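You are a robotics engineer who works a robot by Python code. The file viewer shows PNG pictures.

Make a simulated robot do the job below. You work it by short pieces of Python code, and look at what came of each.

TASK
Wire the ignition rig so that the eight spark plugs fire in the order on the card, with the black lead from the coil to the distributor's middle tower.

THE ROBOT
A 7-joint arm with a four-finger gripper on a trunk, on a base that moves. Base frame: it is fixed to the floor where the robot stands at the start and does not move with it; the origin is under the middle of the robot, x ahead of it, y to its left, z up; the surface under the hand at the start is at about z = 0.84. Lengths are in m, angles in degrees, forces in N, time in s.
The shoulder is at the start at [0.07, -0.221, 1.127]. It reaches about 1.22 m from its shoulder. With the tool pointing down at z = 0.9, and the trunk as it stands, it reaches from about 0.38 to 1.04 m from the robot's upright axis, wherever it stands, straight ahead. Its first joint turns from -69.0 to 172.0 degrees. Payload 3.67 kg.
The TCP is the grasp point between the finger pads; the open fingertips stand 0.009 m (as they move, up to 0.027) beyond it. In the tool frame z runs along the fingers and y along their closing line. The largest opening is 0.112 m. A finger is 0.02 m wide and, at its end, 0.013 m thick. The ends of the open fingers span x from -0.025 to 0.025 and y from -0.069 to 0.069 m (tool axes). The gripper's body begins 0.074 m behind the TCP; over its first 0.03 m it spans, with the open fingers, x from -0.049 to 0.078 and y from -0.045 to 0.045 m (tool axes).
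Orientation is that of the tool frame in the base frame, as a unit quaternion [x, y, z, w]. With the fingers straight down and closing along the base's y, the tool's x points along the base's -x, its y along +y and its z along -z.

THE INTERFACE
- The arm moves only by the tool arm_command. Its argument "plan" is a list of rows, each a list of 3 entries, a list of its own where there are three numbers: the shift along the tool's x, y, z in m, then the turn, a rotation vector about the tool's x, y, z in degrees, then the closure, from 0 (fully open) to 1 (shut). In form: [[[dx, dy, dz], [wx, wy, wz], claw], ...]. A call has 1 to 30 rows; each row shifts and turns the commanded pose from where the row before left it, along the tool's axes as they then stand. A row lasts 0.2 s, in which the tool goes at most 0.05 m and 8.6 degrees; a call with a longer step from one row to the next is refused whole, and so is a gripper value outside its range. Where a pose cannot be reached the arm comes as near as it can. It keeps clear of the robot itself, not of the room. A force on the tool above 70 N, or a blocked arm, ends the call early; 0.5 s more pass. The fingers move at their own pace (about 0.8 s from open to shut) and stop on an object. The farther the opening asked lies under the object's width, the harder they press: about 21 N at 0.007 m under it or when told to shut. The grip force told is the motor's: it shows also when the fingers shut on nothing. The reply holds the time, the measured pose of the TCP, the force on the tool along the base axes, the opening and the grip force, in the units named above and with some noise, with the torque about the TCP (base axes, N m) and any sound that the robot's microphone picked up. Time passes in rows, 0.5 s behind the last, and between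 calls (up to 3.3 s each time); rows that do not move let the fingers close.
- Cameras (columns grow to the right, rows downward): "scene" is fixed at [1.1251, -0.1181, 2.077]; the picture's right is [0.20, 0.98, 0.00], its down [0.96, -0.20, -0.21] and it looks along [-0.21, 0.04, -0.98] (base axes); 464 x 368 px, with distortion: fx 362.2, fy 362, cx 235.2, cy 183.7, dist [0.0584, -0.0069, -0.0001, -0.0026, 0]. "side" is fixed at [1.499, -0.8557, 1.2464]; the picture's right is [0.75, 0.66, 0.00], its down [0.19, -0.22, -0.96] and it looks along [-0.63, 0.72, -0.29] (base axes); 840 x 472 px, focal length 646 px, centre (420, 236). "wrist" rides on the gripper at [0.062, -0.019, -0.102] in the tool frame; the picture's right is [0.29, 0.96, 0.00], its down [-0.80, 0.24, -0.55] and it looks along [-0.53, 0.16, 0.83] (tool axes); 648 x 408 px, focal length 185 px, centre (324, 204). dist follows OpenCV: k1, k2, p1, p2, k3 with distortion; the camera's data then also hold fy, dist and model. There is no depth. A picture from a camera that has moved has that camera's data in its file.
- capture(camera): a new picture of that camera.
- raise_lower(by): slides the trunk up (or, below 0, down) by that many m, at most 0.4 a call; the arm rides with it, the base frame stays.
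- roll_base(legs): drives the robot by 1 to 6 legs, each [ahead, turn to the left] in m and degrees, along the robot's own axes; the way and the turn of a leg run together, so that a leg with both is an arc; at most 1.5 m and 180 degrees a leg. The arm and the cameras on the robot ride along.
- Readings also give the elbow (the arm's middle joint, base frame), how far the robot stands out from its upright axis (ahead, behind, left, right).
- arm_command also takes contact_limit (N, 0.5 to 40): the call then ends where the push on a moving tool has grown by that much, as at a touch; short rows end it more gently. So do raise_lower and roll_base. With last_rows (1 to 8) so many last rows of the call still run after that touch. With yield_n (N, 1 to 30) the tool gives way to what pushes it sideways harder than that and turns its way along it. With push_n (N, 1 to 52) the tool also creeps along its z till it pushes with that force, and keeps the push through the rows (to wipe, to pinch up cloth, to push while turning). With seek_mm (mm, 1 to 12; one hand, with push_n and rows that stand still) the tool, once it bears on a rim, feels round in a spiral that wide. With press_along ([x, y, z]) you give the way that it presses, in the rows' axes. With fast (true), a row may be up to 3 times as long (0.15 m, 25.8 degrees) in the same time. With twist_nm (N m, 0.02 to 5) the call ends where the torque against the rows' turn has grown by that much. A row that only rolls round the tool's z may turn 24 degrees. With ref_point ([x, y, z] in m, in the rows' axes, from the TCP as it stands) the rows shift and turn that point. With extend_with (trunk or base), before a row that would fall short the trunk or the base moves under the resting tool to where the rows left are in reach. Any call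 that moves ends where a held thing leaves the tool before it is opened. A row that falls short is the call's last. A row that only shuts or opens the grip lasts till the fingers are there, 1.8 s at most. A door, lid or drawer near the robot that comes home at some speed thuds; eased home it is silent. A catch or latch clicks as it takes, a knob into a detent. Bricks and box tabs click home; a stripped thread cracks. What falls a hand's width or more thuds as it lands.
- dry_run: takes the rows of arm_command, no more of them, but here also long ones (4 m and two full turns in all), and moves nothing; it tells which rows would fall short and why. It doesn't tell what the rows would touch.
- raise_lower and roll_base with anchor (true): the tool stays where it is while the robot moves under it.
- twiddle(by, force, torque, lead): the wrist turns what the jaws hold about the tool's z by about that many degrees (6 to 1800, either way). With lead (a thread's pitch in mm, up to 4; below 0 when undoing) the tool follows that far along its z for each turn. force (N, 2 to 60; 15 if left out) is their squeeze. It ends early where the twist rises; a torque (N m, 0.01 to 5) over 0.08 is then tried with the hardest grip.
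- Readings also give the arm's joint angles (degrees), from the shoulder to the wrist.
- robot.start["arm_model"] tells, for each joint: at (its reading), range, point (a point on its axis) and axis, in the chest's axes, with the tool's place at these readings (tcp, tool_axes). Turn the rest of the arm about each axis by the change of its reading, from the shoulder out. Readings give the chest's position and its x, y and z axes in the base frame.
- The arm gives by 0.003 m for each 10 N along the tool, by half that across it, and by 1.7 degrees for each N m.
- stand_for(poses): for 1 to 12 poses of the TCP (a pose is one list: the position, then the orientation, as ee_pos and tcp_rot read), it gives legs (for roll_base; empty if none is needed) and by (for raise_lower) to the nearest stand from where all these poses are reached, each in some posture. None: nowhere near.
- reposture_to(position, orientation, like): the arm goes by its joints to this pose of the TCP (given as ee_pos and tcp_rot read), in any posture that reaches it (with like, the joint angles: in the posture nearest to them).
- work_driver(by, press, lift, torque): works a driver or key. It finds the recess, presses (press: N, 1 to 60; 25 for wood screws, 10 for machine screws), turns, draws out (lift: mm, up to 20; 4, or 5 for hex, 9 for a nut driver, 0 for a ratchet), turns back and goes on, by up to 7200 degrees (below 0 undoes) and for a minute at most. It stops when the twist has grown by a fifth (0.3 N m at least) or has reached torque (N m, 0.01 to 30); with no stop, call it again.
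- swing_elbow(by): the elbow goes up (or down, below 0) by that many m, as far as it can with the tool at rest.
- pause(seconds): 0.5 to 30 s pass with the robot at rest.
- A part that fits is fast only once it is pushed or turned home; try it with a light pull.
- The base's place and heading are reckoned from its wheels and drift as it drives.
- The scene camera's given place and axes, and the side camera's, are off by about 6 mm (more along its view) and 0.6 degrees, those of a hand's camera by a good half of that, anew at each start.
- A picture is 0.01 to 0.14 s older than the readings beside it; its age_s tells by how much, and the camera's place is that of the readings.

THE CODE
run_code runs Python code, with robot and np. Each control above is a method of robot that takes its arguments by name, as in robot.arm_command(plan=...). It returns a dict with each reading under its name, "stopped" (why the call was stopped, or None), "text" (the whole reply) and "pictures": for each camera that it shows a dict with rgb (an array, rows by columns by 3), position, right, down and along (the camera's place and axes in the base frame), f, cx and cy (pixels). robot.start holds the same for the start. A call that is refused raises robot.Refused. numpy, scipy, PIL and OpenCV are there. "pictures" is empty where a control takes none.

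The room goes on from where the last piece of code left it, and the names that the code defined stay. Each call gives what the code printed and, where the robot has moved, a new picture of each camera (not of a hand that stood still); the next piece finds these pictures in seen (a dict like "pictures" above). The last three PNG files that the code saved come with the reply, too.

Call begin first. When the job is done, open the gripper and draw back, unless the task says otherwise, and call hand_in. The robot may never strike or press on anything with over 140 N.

Request:
begin()

```text
The code runs in /workdir/runs/start0.
t: 0.0
ee_pos: [0.7023, -0.1103, 1.1655]
tcp_rot: [0.0, 1.0, 0.0, 0.0]
ft_force: [0.9, 1.0, 0.7]
wrist_torque: [0.0, 0.04, -0.01]
opening: 0.112
grip_force: 0.0
joint angles: [160.1, -2.8, 9.9, 101.0, -0.8, -59.0, 10.7]
elbow: [0.2784, -0.1912, 1.606]
trunk travel left (down, up): [-0.575, 0.265]
robot x, y, heading: [0.001, -0.0049, 0.2]
stands out: [0.762, 0.28, 0.3, 0.3]
chest position: [0.0003, -0.0008, 1.1269]
chest axes: [[1.0, 0.0, -0.0002], [0.0, 1.0, 0.0002], [0.0002, -0.0002, 1.0]]
at 0 s; pictures: scene, wrist, side
```

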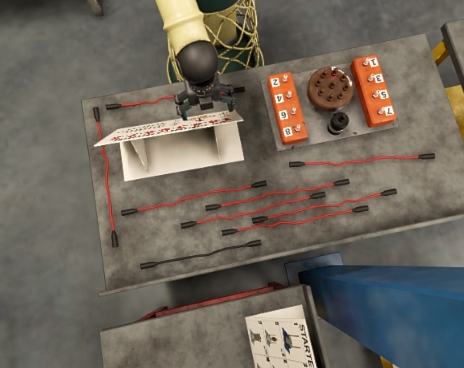

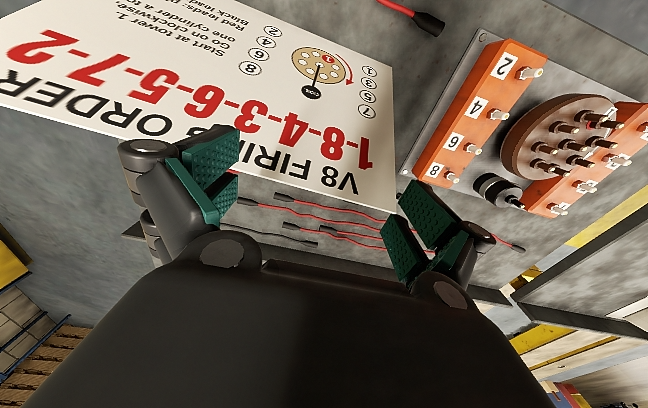

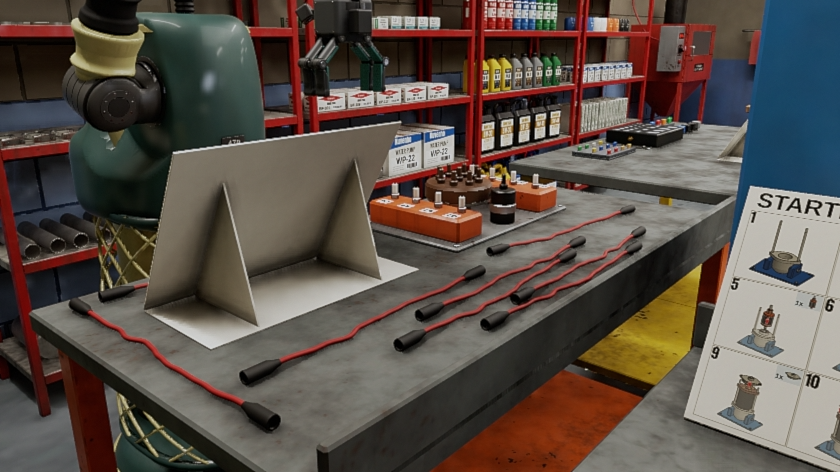

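```python
import cv2, json
from PIL import Image
print(robot.start.keys())
for k,v in robot.start.items():
    if k!='pictures': print(k, v)
for n,p in robot.start['pictures'].items():
    print(n, {k:(v if k!='rgb' else v.shape) for k,v in p.items()})
P=robot.start['pictures']
def save(img,name,s=1,crop=None):
    if crop is not None:
        x0,y0,x1,y1=crop; img=img[y0:y1,x0:x1]
    im=cv2.resize(np.ascontiguousarray(img),None,fx=s,fy=s,interpolation=cv2.INTER_CUBIC)
    Image.fromarray(im).save(name)
save(P['scene']['rgb'],'a.png',3)
save(P['wrist']['rgb'][::-1,::-1],'b.png',2.5)
save(P['side']['rgb'],'c.png',4,(340,140,680,360))
```

```text
dict_keys(['stopped', 'text', 't', 'ee_pos', 'tcp_rot', 'ft_force', 'wrist_torque', 'opening', 'grip_force', 'joint angles', 'elbow', 'trunk travel left (down, up)', 'robot x, y, heading', 'stands out', 'chest position', 'chest axes', 'pictures', 'arm_model'])
stopped None
text t: 0.0
ee_pos: [0.7023, -0.1103, 1.1655]
tcp_rot: [0.0, 1.0, 0.0, 0.0]
ft_force: [0.9, 1.0, 0.7]
wrist_torque: [0.0, 0.04, -0.01]
opening: 0.112
grip_force: 0.0
joint angles: [160.1, -2.8, 9.9, 101.0, -0.8, -59.0, 10.7]
elbow: [0.2784, -0.1912, 1.606]
trunk travel left (down, up): [-0.575, 0.265]
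robot x, y, heading: [0.001, -0.0049, 0.2]
stands out: [0.762, 0.28, 0.3, 0.3]
chest position: [0.0003, -0.0008, 1.1269]
chest axes: [[1.0, 0.0, -0.0002], [0.0, 1.0, 0.0002], [0.0002, -0.0002, 1.0]]
t 0.0
ee_pos [0.7023, -0.1103, 1.1655]
tcp_rot [0.0, 1.0, 0.0, 0.0]
ft_force [0.9, 1.0, 0.7]
wrist_torque [0.0, 0.04, -0.01]
opening 0.112
grip_force 0.0
joint angles [160.1, -2.8, 9.9, 101.0, -0.8, -59.0, 10.7]
elbow [0.2784, -0.1912, 1.606]
trunk travel left (down, up) [-0.575, 0.265]
robot x, y, heading [0.001, -0.0049, 0.2]
stands out [0.762, 0.28, 0.3, 0.3]
chest position [0.0003, -0.0008, 1.1269]
chest axes [[1.0, 0.0, -0.0002], [0.0, 1.0, 0.0002], [0.0002, -0.0002, 1.0]]
arm_model {'at': [160.15, -2.83, 9.9, 100.96, -0.84, -59.01, 10.7], 'range': [[-66.0, 170.0], [-23.0, 147.0], [-147.0, 147.0], [2.0, 144.0], [-164.0, 164.0], [-115.0, 115.0], [-172.0, 172.0]], 'point': [[0.0698, -0.1359, 0.0001], [0.0698, -0.2212, 0.0001], [0.1227, -0.2135, 0.1467], [0.2799, -0.1892, 0.4761], [0.4279, -0.1618, 0.4284], [0.7029, -0.1099, 0.2604], [0.7029, -0.1099, 0.2054]], 'axis': [[0.0, -1.0, 0.0002], [0.9406, -0.0001, -0.3395], [0.339, 0.0495, 0.9395], [-0.1781, 0.9839, 0.0124], [0.8425, 0.159, -0.5148], [0.1856, -0.9826, 0.0002], [0.0003, -0.0002, -1.0]], 'slides': [False, False, False, False, False, False, False], 'tcp': [0.7029, -0.1099, 0.0389], 'tool_axes': [[-1.0, 0.0001, -0.0003], [0.0001, 1.0, -0.0002], [0.0003, -0.0002, -1.0]]}
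scene {'position': array([ 1.1251, -0.1181,  2.077 ]), 'right': array([0.2025, 0.9793, 0.    ]), 'down': array([ 0.9565, -0.1978, -0.2143]), 'along': array([-0.2098,  0.0434, -0.9768]), 'f': 362.2, 'cx': 235.2, 'cy': 183.7, 'fy': 362.0, 'dist': array([ 0.0584, -0.0069, -0.0001, -0.0026,  0.    ]), 'model': 'radial', 'age_s': 0.048, 'rgb': (368, 464, 3)}
wrist {'position': array([ 0.6415, -0.1305,  1.2688]), 'right': array([-2.882e-01,  9.575e-01,  1.000e-04]), 'down': array([0.7972, 0.2399, 0.5541]), 'along': array([ 0.5305,  0.1598, -0.8325]), 'f': 185.3, 'cx': 324.0, 'cy': 204.0, 'age_s': 0.018, 'rgb': (408, 648, 3)}
side {'position': array([ 1.499 , -0.8557,  1.2464]), 'right': array([0.7548, 0.6559, 0.    ]), 'down': array([ 0.1907, -0.2194, -0.9568]), 'along': array([-0.6276,  0.7222, -0.2907]), 'f': 646.3, 'cx': 420.0, 'cy': 236.0, 'age_s': 0.016, 'rgb': (472, 840, 3)}
at 0 s; pictures: a.png, b.png, c.png
```

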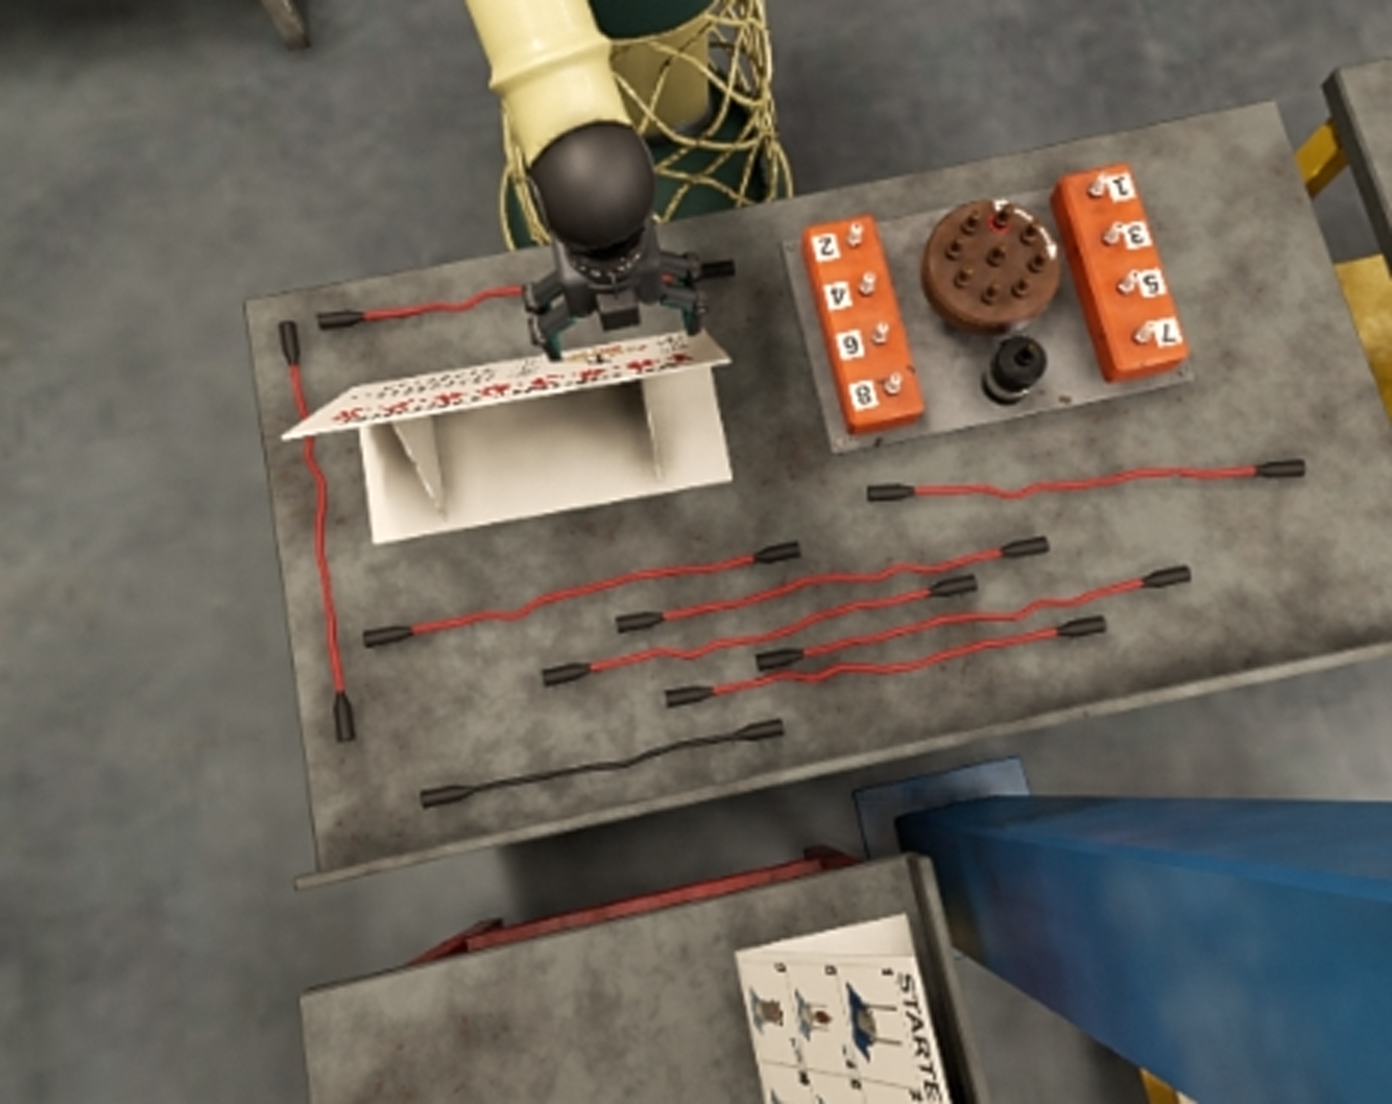

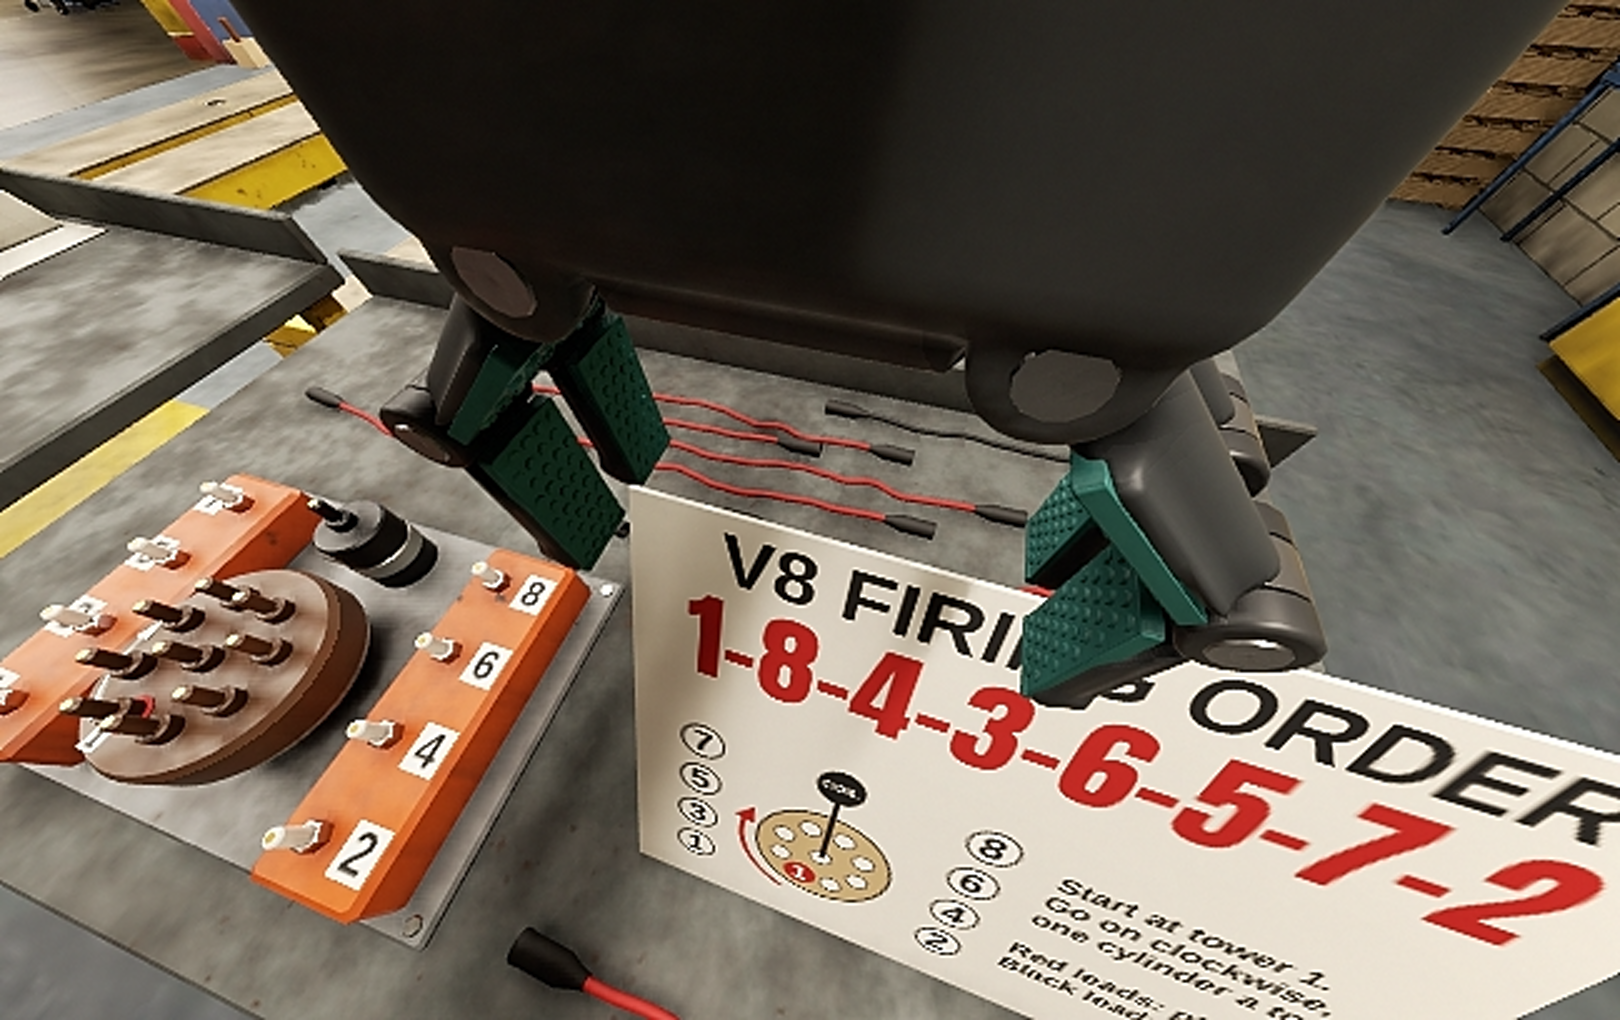

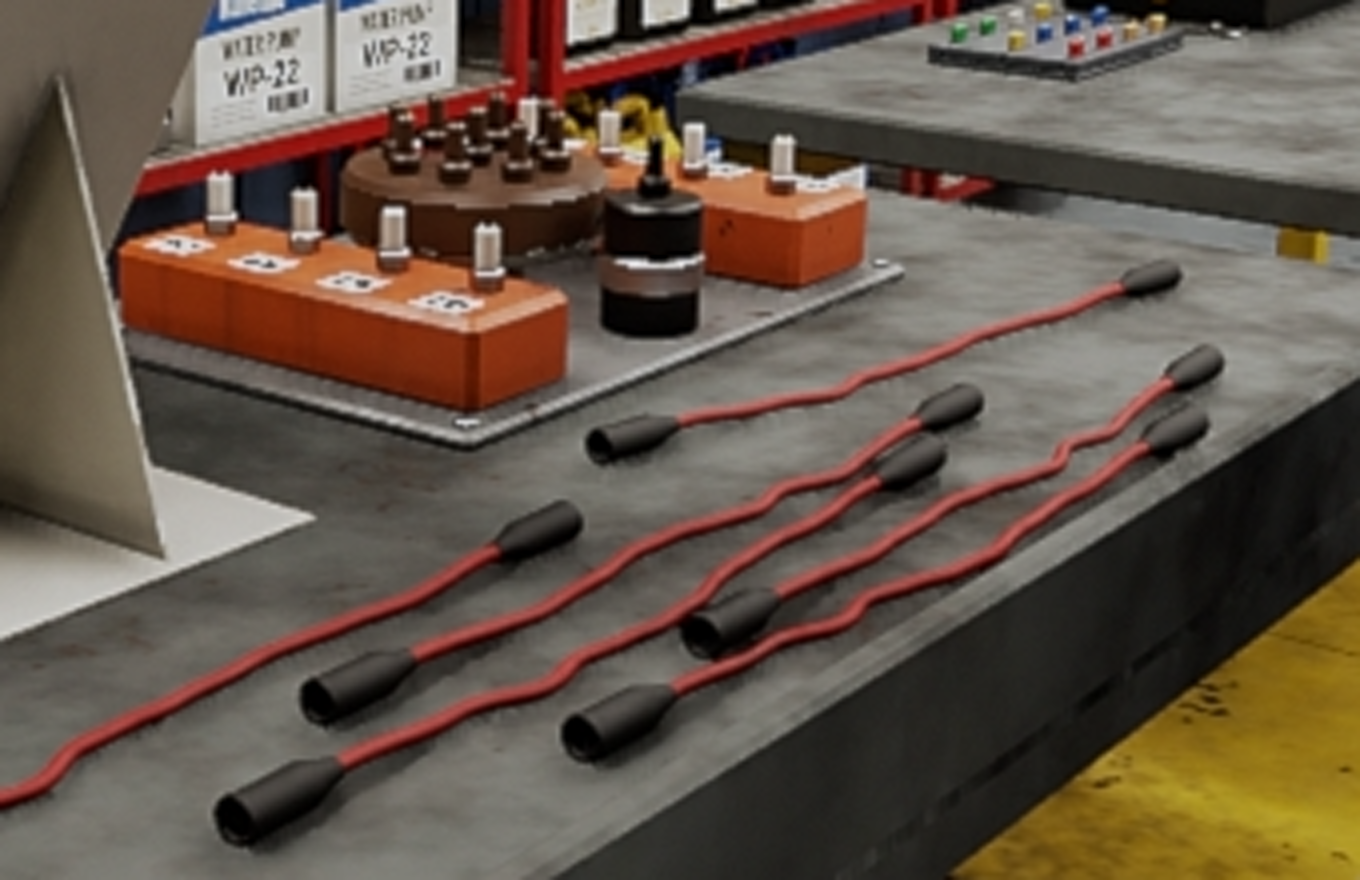

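```python
from scipy.spatial.transform import Rotation as Rot, Slerp
np.set_printoptions(precision=4,suppress=True,linewidth=160)
def ray(p,u,v):
    if 'dist' in p:
        K=np.array([[p['f'],0,p['cx']],[0,p.get('fy',p['f']),p['cy']],[0,0,1.]])
        x,y=cv2.undistortPoints(np.array([[[u,v]]],float),K,np.array(p['dist'],float))[0,0]
    else:
        x,y=(u-p['cx'])/p['f'],(v-p['cy'])/p['f']
    d=np.array(p['along'])+x*np.array(p['right'])+y*np.array(p['down'])
    return np.array(p['position']),d/np.linalg.norm(d)
def onz(p,u,v,z):
    o,d=ray(p,u,v); return o+d*(z-o[2])/d[2]
def proj(p,X):
    X=np.atleast_2d(X)-np.array(p['position'])
    c=np.stack([X@np.array(p['right']),X@np.array(p['down']),X@np.array(p['along'])],1)
    x=c[:,0]/c[:,2]; y=c[:,1]/c[:,2]
    if 'dist' in p:
        k1,k2,p1,p2,k3=p['dist']; r2=x*x+y*y; s=1+k1*r2+k2*r2*r2+k3*r2**3
        x,y=x*s+2*p1*x*y+p2*(r2+2*x*x), y*s+p1*(r2+2*y*y)+2*p2*x*y
    return np.stack([p['cx']+p['f']*x,p['cy']+p.get('fy',p['f'])*y],1)
def tri(obs):
    A=np.zeros((3,3));b=np.zeros(3);R=[]
    for p,u,v in obs:
        o,d=ray(p,u,v);M=np.eye(3)-np.outer(d,d);A+=M;b+=M@o;R.append((o,M))
    X=np.linalg.solve(A,b)
    return X,[round(float(np.linalg.norm(M@(X-o))),4) for o,M in R]
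S=P['scene'];D=P['side'];W=P['wrist']
for n,(u,v) in dict(tl=(245,302),tr=(1275,102),bl=(318,875),platebl=(835,452),platebr=(1193,378),platetl=(781,241),cardbase1=(373,543),cardbase2=(732,480)).items():
    print(n,onz(S,u/3,v/3,0.84))
print('card top',tri([(S,283/3,437/3),(D,172,152)]),tri([(S,731/3,361/3),(D,401,122)]))
print('plug8',tri([(S,897/3,378/3),(D,340+488/4,140+225/4)]))
print('plug2',tri([(S,857/3,229/3),(D,340+220/4,140+173/4)]))
print('plug7',tri([(S,1147/3,329/3),(D,340+784/4,140+137/4)]))
print('coil',tri([(S,1026/3,351/3),(D,340+656/4,140+138/4)]))
print('platecorner',tri([(S,835/3,452/3),(D,340+470/4,140+440/4)]))
for n,(a,b) in dict(A=((318,321),(734,268)),B=((288,322),(346,740)),C=((364,639),(800,549)),Dd=((617,625),(1048,544)),E=((543,677),(976,583)),F=((757,661),(1190,573)),G=((666,698),(1105,624)),H=((867,493),(1305,468)),K=((421,800),(783,727))).items():
    A_=onz(S,a[0]/3,a[1]/3,0.85);B_=onz(S,b[0]/3,b[1]/3,0.85);print(n,A_,B_,np.linalg.norm(A_-B_))
```

```text
tl [ 0.445  -0.5449  0.84  ]
tr [0.4399 0.7535 0.84  ]
bl [ 1.1257 -0.545   0.84  ]
platebl [0.7724 0.112  0.84  ]
platebr [0.7701 0.5508 0.84  ]
platetl [0.4935 0.1081 0.84  ]
cardbase1 [ 0.772  -0.4385  0.84  ]
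cardbase2 [ 0.7814 -0.0151  0.84  ]
card top (array([ 0.7278, -0.441 ,  1.107 ]), [0.0061, 0.0061]) (array([ 0.7357, -0.018 ,  1.1079]), [0.0065, 0.0065])
plug8 (array([0.7253, 0.1762, 0.9393]), [0.0071, 0.0071])
plug2 (array([0.5414, 0.1732, 0.9402]), [0.0077, 0.0077])
plug7 (array([0.7275, 0.4595, 0.9425]), [0.0071, 0.0071])
coil (array([0.7332, 0.3143, 0.9647]), [0.0064, 0.0064])
platecorner (array([0.7696, 0.1062, 0.8507]), [0.0069, 0.0069])
A [ 0.4912 -0.4606  0.85  ] [0.5219 0.0423 0.85  ] 0.5038220598687744
B [ 0.4857 -0.4953  0.85  ] [ 0.9904 -0.495   0.85  ] 0.5047270051289157
C [ 0.8831 -0.461   0.85  ] [0.8812 0.0439 0.85  ] 0.504851858248675
Dd [ 0.9255 -0.1797  0.85  ] [0.9334 0.325  0.85  ] 0.5048174494544428
E [ 0.9666 -0.2719  0.85  ] [0.961  0.2325 0.85  ] 0.5043732898120926
F [ 0.998  -0.0324  0.85  ] [0.9987 0.473  0.85  ] 0.5054487380975011
G [ 1.0178 -0.1412  0.85  ] [1.0361 0.3627 0.85  ] 0.5041941993164865
H [0.8317 0.1353 0.85  ] [0.9059 0.6377 0.85  ] 0.5077920454437541
K [ 1.0714 -0.424   0.85  ] [ 1.0758 -0.0197  0.85  ] 0.40438354388704767
at 0 s; pictures: none, as the robot has not moved
```

```python
ST={'r':robot.start}
def upd(r):
    if 'ee_pos' in r: ST['r']=r
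    return r
def pose():
    r=ST['r']; return np.array(r['ee_pos'],float),Rot.from_quat(r['tcp_rot'])
def brief(r):
    return f"t={r['t']} pos={r['ee_pos']} F={r['ft_force']} T={r['wrist_torque']} op={r['opening']} gf={r['grip_force']} stop={r['stopped']}"
CL={'c':0.0}
def rows_between(p0,R0,p1,R1,claw,step=0.04,ang=7.5,nmin=1):
    d=np.linalg.norm(p1-p0); a=np.degrees((R0.inv()*R1).magnitude())
    n=max(nmin,int(np.ceil(d/step)),int(np.ceil(a/ang)))
    rv=(R0.inv()*R1).as_rotvec()/n
    rows=[];R=R0
    for i in range(n):
        rows.append([list(map(float,R.inv().apply((p1-p0)/n))),list(map(float,np.degrees(rv))),float(claw)])
        R=R*Rot.from_rotvec(rv)
    return rows
def move(p1=None,R1=None,claw=None,step=0.04,ang=7.5,verbose=True,**kw):
    p0,R0=pose()
    p1=p0 if p1 is None else np.array(p1,float); R1=R0 if R1 is None else R1
    if claw is not None: CL['c']=claw
    rows=rows_between(p0,R0,p1,R1,CL['c'],step,ang)
    for i in range(0,len(rows),30):
        r=upd(robot.arm_command(plan=rows[i:i+30],**kw))
        if r['stopped']: break
    if verbose:
        p,R=pose(); print(brief(r),'err',np.round((p-p1)*1000,1),round(np.degrees((R.inv()*R1).magnitude()),2))
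    return r
RD=Rot.from_quat([0,1,0,0])
def Rz(a): return Rot.from_euler('z',a,degrees=True)
def Ry(a): return Rot.from_euler('y',a,degrees=True)
def Rx(a): return Rot.from_euler('x',a,degrees=True)
def cap(c='wrist'):
    r=robot.capture(camera=c); return r['pictures'][c]
r=move([0.52,-0.2,1.17],RD)
print(r['text'])
r=move([0.50,-0.2,1.08],Ry(-20)*RD)
print(r['text'])
w=cap(); save(w['rgb'][::-1,::-1],'a.png',2.5)
```

```text
t=2.1 pos=[0.5206, -0.2013, 1.1707] F=[-0.2, 0.9, -0.2] T=[-0.06, 0.0, -0.01] op=0.112 gf=0.1 stop=None err [ 0.6 -1.3  0.7] 0.11
t: 2.1
ee_pos: [0.5206, -0.2013, 1.1707]
tcp_rot: [0.0, 1.0, 0.0, 0.001]
ft_force: [-0.2, 0.9, -0.2]
wrist_torque: [-0.06, 0.0, -0.01]
opening: 0.112
grip_force: 0.1
joint angles: [169.8, 34.5, 28.0, 125.7, -38.7, -67.1, 44.4]
elbow: [0.1798, -0.5034, 1.5523]
joints allow a turn about the tool's z of: [120.0, -240.0]
trunk travel left (down, up): [-0.575, 0.265]
robot x, y, heading: [0.001, -0.0049, 0.2]
stands out: [0.585, 0.28, 0.3, 0.594]
chest position: [0.0011, 0.0005, 1.126]
chest axes: [[1.0, 0.0002, -0.0002], [-0.0002, 1.0, -0.0005], [0.0002, 0.0005, 1.0]]
t=3.3 pos=[0.499, -0.2001, 1.0804] F=[-0.2, -0.4, -0.5] T=[-0.02, 0.02, 0.0] op=0.112 gf=0.1 stop=None err [-1.  -0.1  0.4] 0.32
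t: 3.3
ee_pos: [0.499, -0.2001, 1.0804]
tcp_rot: [0.002, 0.985, -0.001, 0.172]
ft_force: [-0.2, -0.4, -0.5]
wrist_torque: [-0.02, 0.02, 0.0]
opening: 0.112
grip_force: 0.1
joint angles: [169.6, 38.5, 26.0, 142.8, -71.4, -48.0, 71.4]
elbow: [0.1747, -0.5306, 1.5336]
joints allow a turn about the tool's z of: [100.0, -250.0]
trunk travel left (down, up): [-0.575, 0.265]
robot x, y, heading: [0.001, -0.0049, 0.2]
stands out: [0.527, 0.28, 0.3, 0.626]
chest position: [-0.0006, 0.0004, 1.127]
chest axes: [[1.0, 0.0, -0.0001], [0.0, 1.0, 0.0004], [0.0001, -0.0004, 1.0]]
at 3 s; pictures: scene, wrist, side, a.png
```

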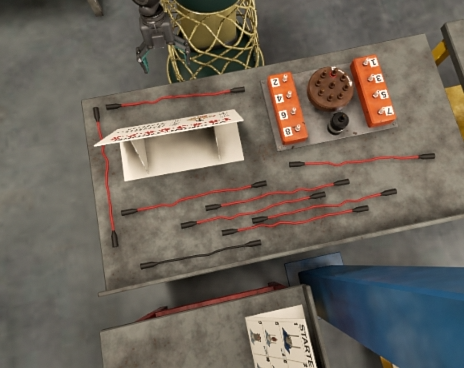

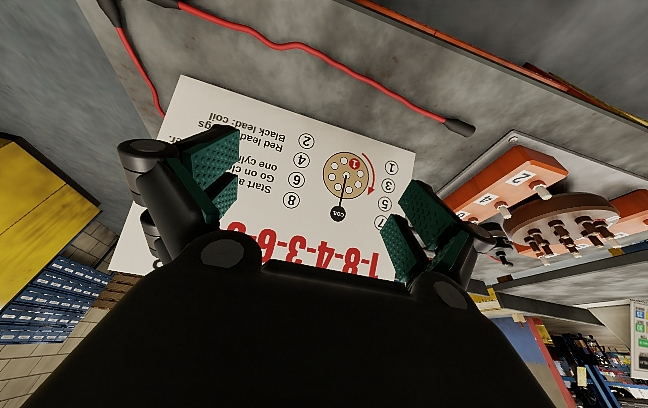

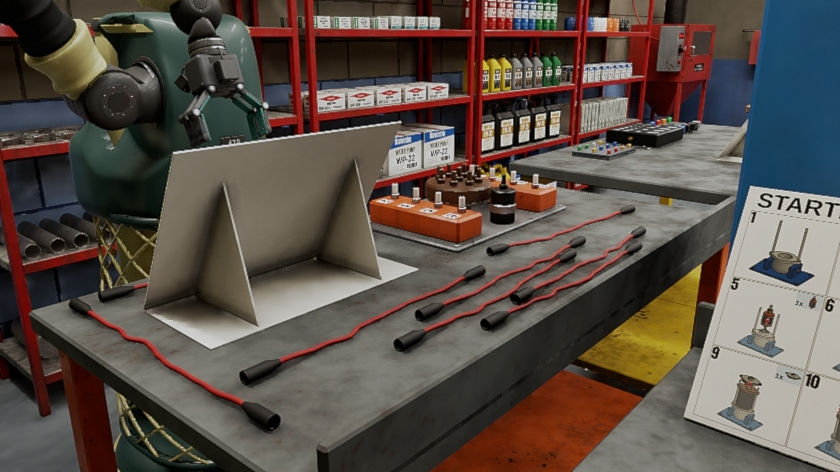

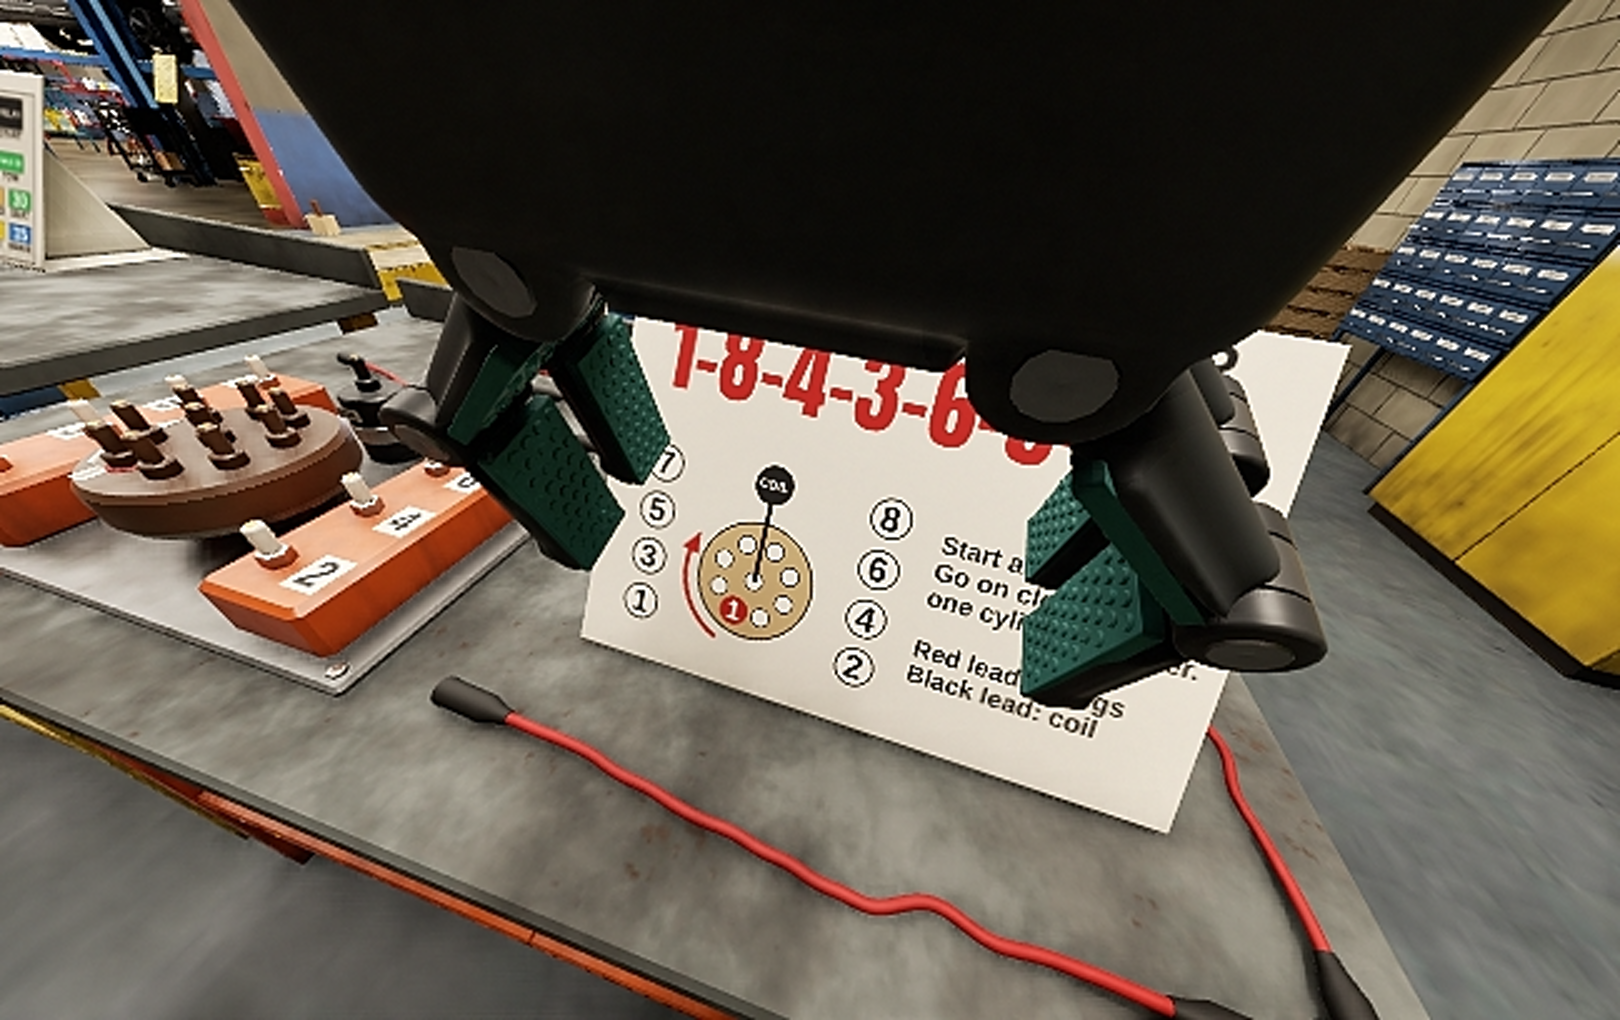

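```python
r=move([0.53,-0.1,1.15],RD)
r=move([0.56,0.2,1.12],RD)
print(r['text'])
V=[]
r=move([0.62,0.32,1.07],RD)
w=cap(); V.append(w); save(w['rgb'][::-1,::-1],'a.png',2.5)
print(r['text'])
```

```text
t=4.6 pos=[0.5307, -0.0996, 1.1503] F=[-1.2, -0.5, -0.6] T=[0.02, 0.02, -0.01] op=0.112 gf=0.0 stop=None err [0.7 0.4 0.3] 0.36
t=6.6 pos=[0.5603, 0.2017, 1.1206] F=[0.1, 0.6, -0.7] T=[-0.01, -0.01, -0.05] op=0.112 gf=0.1 stop=None err [0.3 1.7 0.6] 0.28
t: 6.6
ee_pos: [0.5603, 0.2017, 1.1206]
tcp_rot: [0.001, 1.0, -0.002, -0.001]
ft_force: [0.1, 0.6, -0.7]
wrist_torque: [-0.01, -0.01, -0.05]
opening: 0.112
grip_force: 0.1
joint angles: [142.0, 2.7, 60.2, 102.8, -38.0, -64.0, 72.6]
elbow: [0.4033, -0.2141, 1.5276]
joints allow a turn about the tool's z of: [120.0, -270.0]
trunk travel left (down, up): [-0.575, 0.265]
robot x, y, heading: [0.001, -0.0049, 0.2]
stands out: [0.617, 0.28, 0.3, 0.306]
chest position: [-0.0005, 0.0004, 1.1273]
chest axes: [[1.0, -0.0002, -0.0002], [0.0002, 1.0, 0.0004], [0.0002, -0.0004, 1.0]]
t=7.8 pos=[0.6209, 0.3182, 1.0712] F=[-0.4, -0.3, 0.0] T=[-0.01, -0.01, 0.0] op=0.112 gf=0.0 stop=None err [ 0.9 -1.8  1.2] 0.23
t: 7.8
ee_pos: [0.6209, 0.3182, 1.0712]
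tcp_rot: [0.0, 1.0, 0.002, 0.0]
ft_force: [-0.4, -0.3, 0.0]
wrist_torque: [-0.01, -0.01, 0.0]
opening: 0.112
grip_force: 0.0
joint angles: [133.4, -10.1, 59.7, 84.8, -38.4, -65.8, 70.9]
elbow: [0.4518, -0.0968, 1.4618]
joints allow a turn about the tool's z of: [40.0, -260.0]
trunk travel left (down, up): [-0.575, 0.265]
robot x, y, heading: [0.001, -0.0049, 0.2]
stands out: [0.678, 0.28, 0.396, 0.3]
chest position: [-0.0005, 0.0004, 1.1265]
chest axes: [[1.0, -0.0002, -0.0002], [0.0002, 1.0, 0.0004], [0.0002, -0.0004, 1.0]]
at 8 s; pictures: scene, wrist, side, a.png
```

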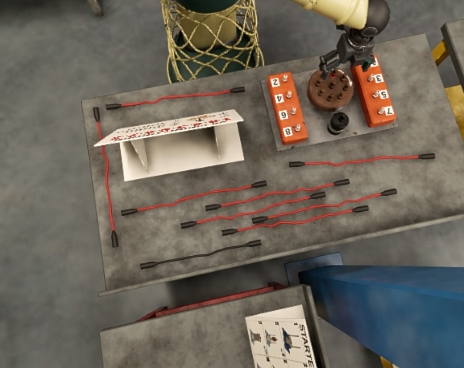

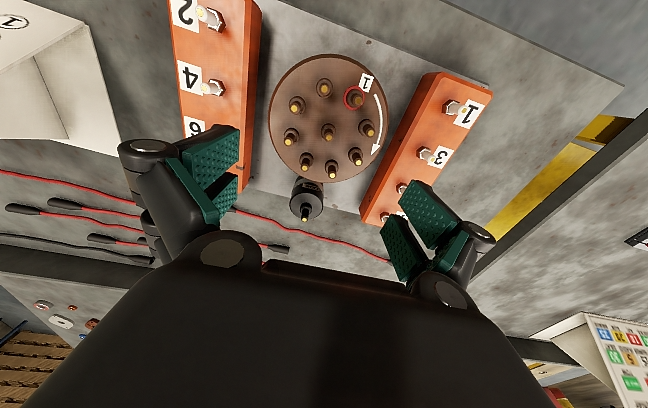

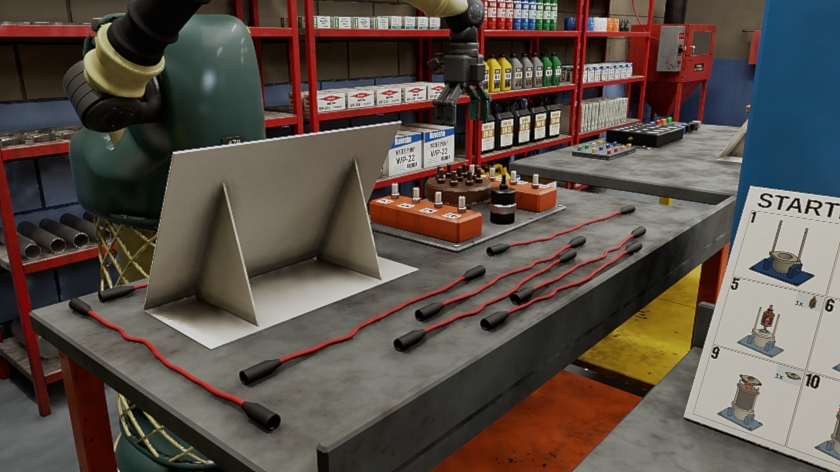

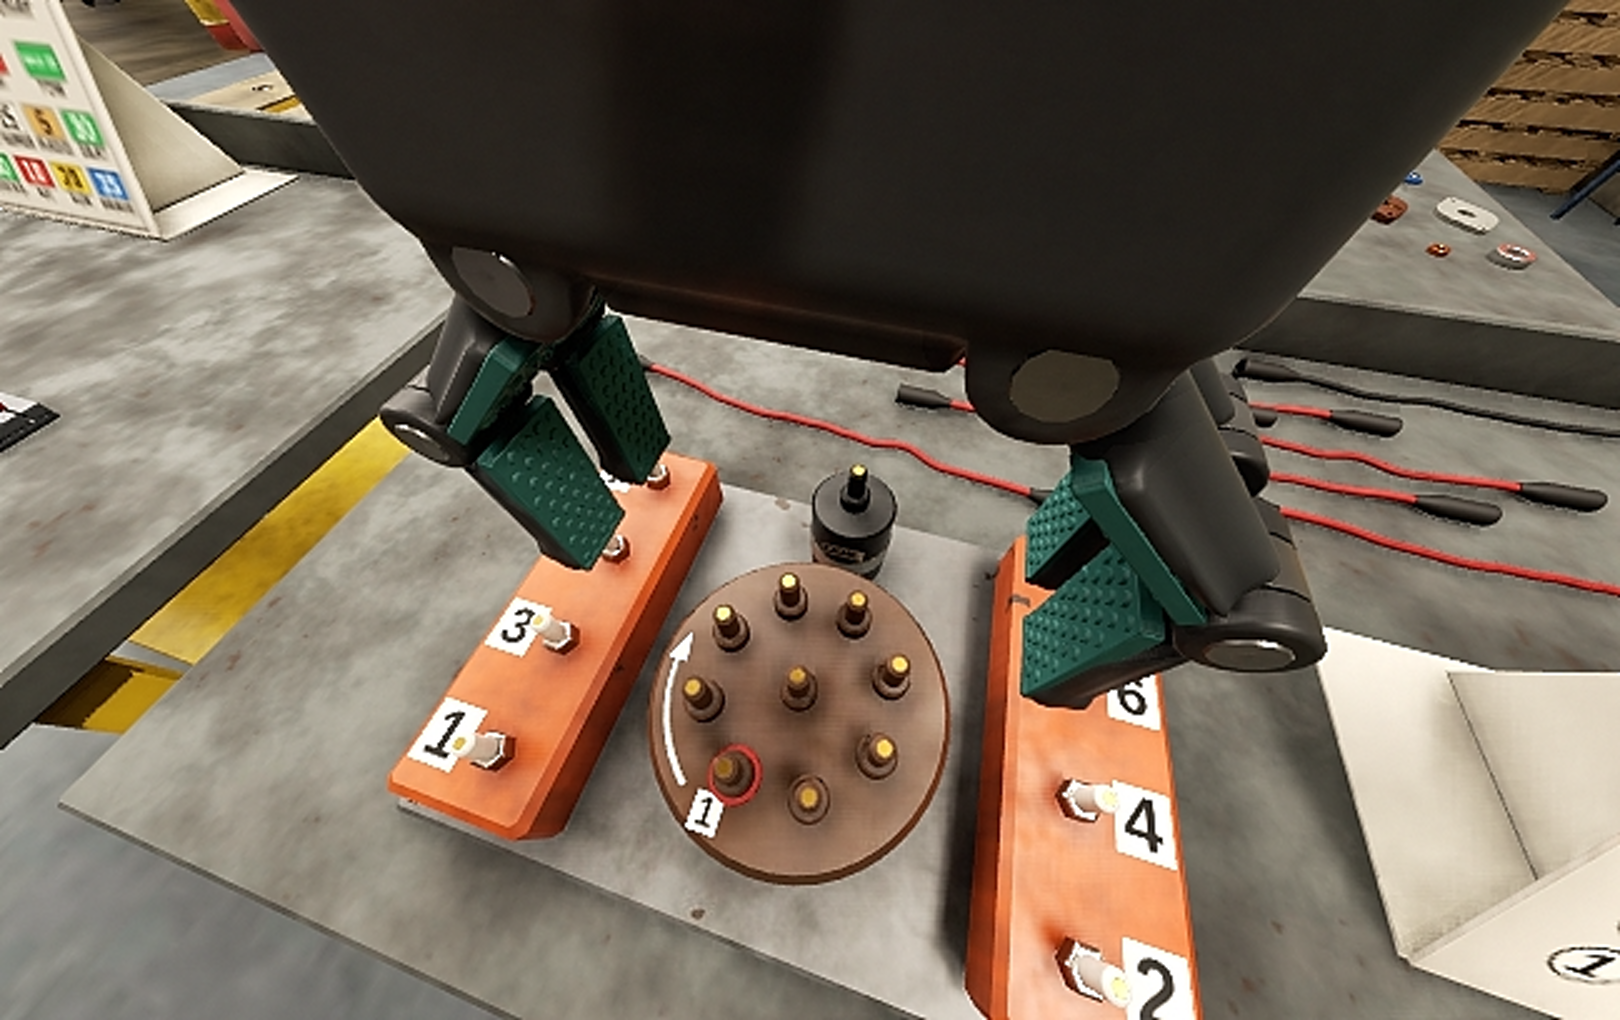

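```python
def snap(c='wrist'):
    r=robot.capture(camera=c); p=dict(r['pictures'][c]); upd(r)
    p['tp'],p['tR']=pose(); return p
V=[]
def view(p,R):
    move(p,R); robot.pause(seconds=0.5); w=snap(); V.append(w); return w
view([0.62,0.32,1.04],RD)
view([0.66,0.20,1.03],RD)
view([0.66,0.44,1.03],RD)
view([0.74,0.32,1.04],RD)
view([0.64,0.40,1.04],Rz(-50)*RD)
view([0.62,0.30,1.04],Rz(-100)*RD)
view([0.62,0.20,1.04],Rz(40)*RD)
view([0.62,0.30,1.04],Rz(90)*RD)
print(ST['r']['text'])
def sheet(ims,name,cols=2,s=1):
    ims=[cv2.resize(np.ascontiguousarray(i),None,fx=s,fy=s,interpolation=cv2.INTER_CUBIC) if s!=1 else i for i in ims]
    h=max(i.shape[0] for i in ims);w=max(i.shape[1] for i in ims)
    rows=(len(ims)+cols-1)//cols; o=np.zeros((rows*h,cols*w,3),np.uint8)
    for k,i in enumerate(ims): o[k//cols*h:k//cols*h+i.shape[0],k%cols*w:k%cols*w+i.shape[1]]=i
    Image.fromarray(o).save(name)
sheet([v['rgb'][:300] for v in V],'a.png',2,1.2)
```

```text
t=8.4 pos=[0.619, 0.321, 1.0383] F=[-0.5, 0.5, 0.9] T=[-0.03, -0.03, -0.02] op=0.112 gf=0.0 stop=None err [-1.   1.  -1.7] 0.41
t=10.1 pos=[0.6609, 0.1972, 1.0287] F=[0.3, 0.7, -0.6] T=[-0.04, 0.0, 0.0] op=0.112 gf=0.1 stop=None err [ 0.9 -2.8 -1.3] 0.32
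t=13.6 pos=[0.6596, 0.4419, 1.0301] F=[-0.5, 0.1, 0.2] T=[0.02, 0.01, -0.01] op=0.112 gf=0.0 stop=None err [-0.4  1.9  0.1] 0.34
t=15.3 pos=[0.7415, 0.3212, 1.0376] F=[0.1, -0.4, -1.4] T=[0.0, 0.01, 0.0] op=0.112 gf=0.0 stop=None err [ 1.5  1.2 -2.4] 0.26
t=17.6 pos=[0.6384, 0.3974, 1.0421] F=[0.2, -0.6, 0.6] T=[0.01, 0.07, -0.01] op=0.112 gf=0.1 stop=None err [-1.6 -2.6  2.1] 0.38
t=20.0 pos=[0.6197, 0.3027, 1.041] F=[0.6, 0.4, 0.1] T=[-0.02, 0.03, 0.0] op=0.112 gf=0.0 stop=None err [-0.3  2.7  1. ] 0.41
t=24.9 pos=[0.6196, 0.1996, 1.0408] F=[-0.6, 0.0, -0.6] T=[0.02, -0.01, -0.01] op=0.112 gf=0.1 stop=None err [-0.4 -0.4  0.8] 0.32
t=27.3 pos=[0.6196, 0.2991, 1.0403] F=[0.0, 0.0, 0.2] T=[0.02, 0.02, 0.02] op=0.112 gf=0.0 stop=None err [-0.4 -0.9  0.3] 0.49
t: 27.3
ee_pos: [0.6196, 0.2991, 1.0403]
tcp_rot: [-0.706, 0.708, 0.0, -0.004]
ft_force: [0.0, 0.0, 0.2]
wrist_torque: [0.02, 0.02, 0.02]
opening: 0.112
grip_force: 0.0
joint angles: [111.2, -1.2, 81.8, 87.8, -68.0, -83.1, -3.8]
elbow: [0.5544, -0.1737, 1.3098]
joints allow a turn about the tool's z of: [200.0, -170.0]
trunk travel left (down, up): [-0.575, 0.265]
robot x, y, heading: [0.001, -0.0049, 0.2]
stands out: [0.699, 0.28, 0.349, 0.3]
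chest position: [0.0003, -0.0003, 1.1268]
chest axes: [[1.0, -0.0001, 0.0001], [0.0001, 1.0, 0.0001], [-0.0001, -0.0001, 1.0]]
at 28 s; pictures: scene, wrist, side, a.png
```

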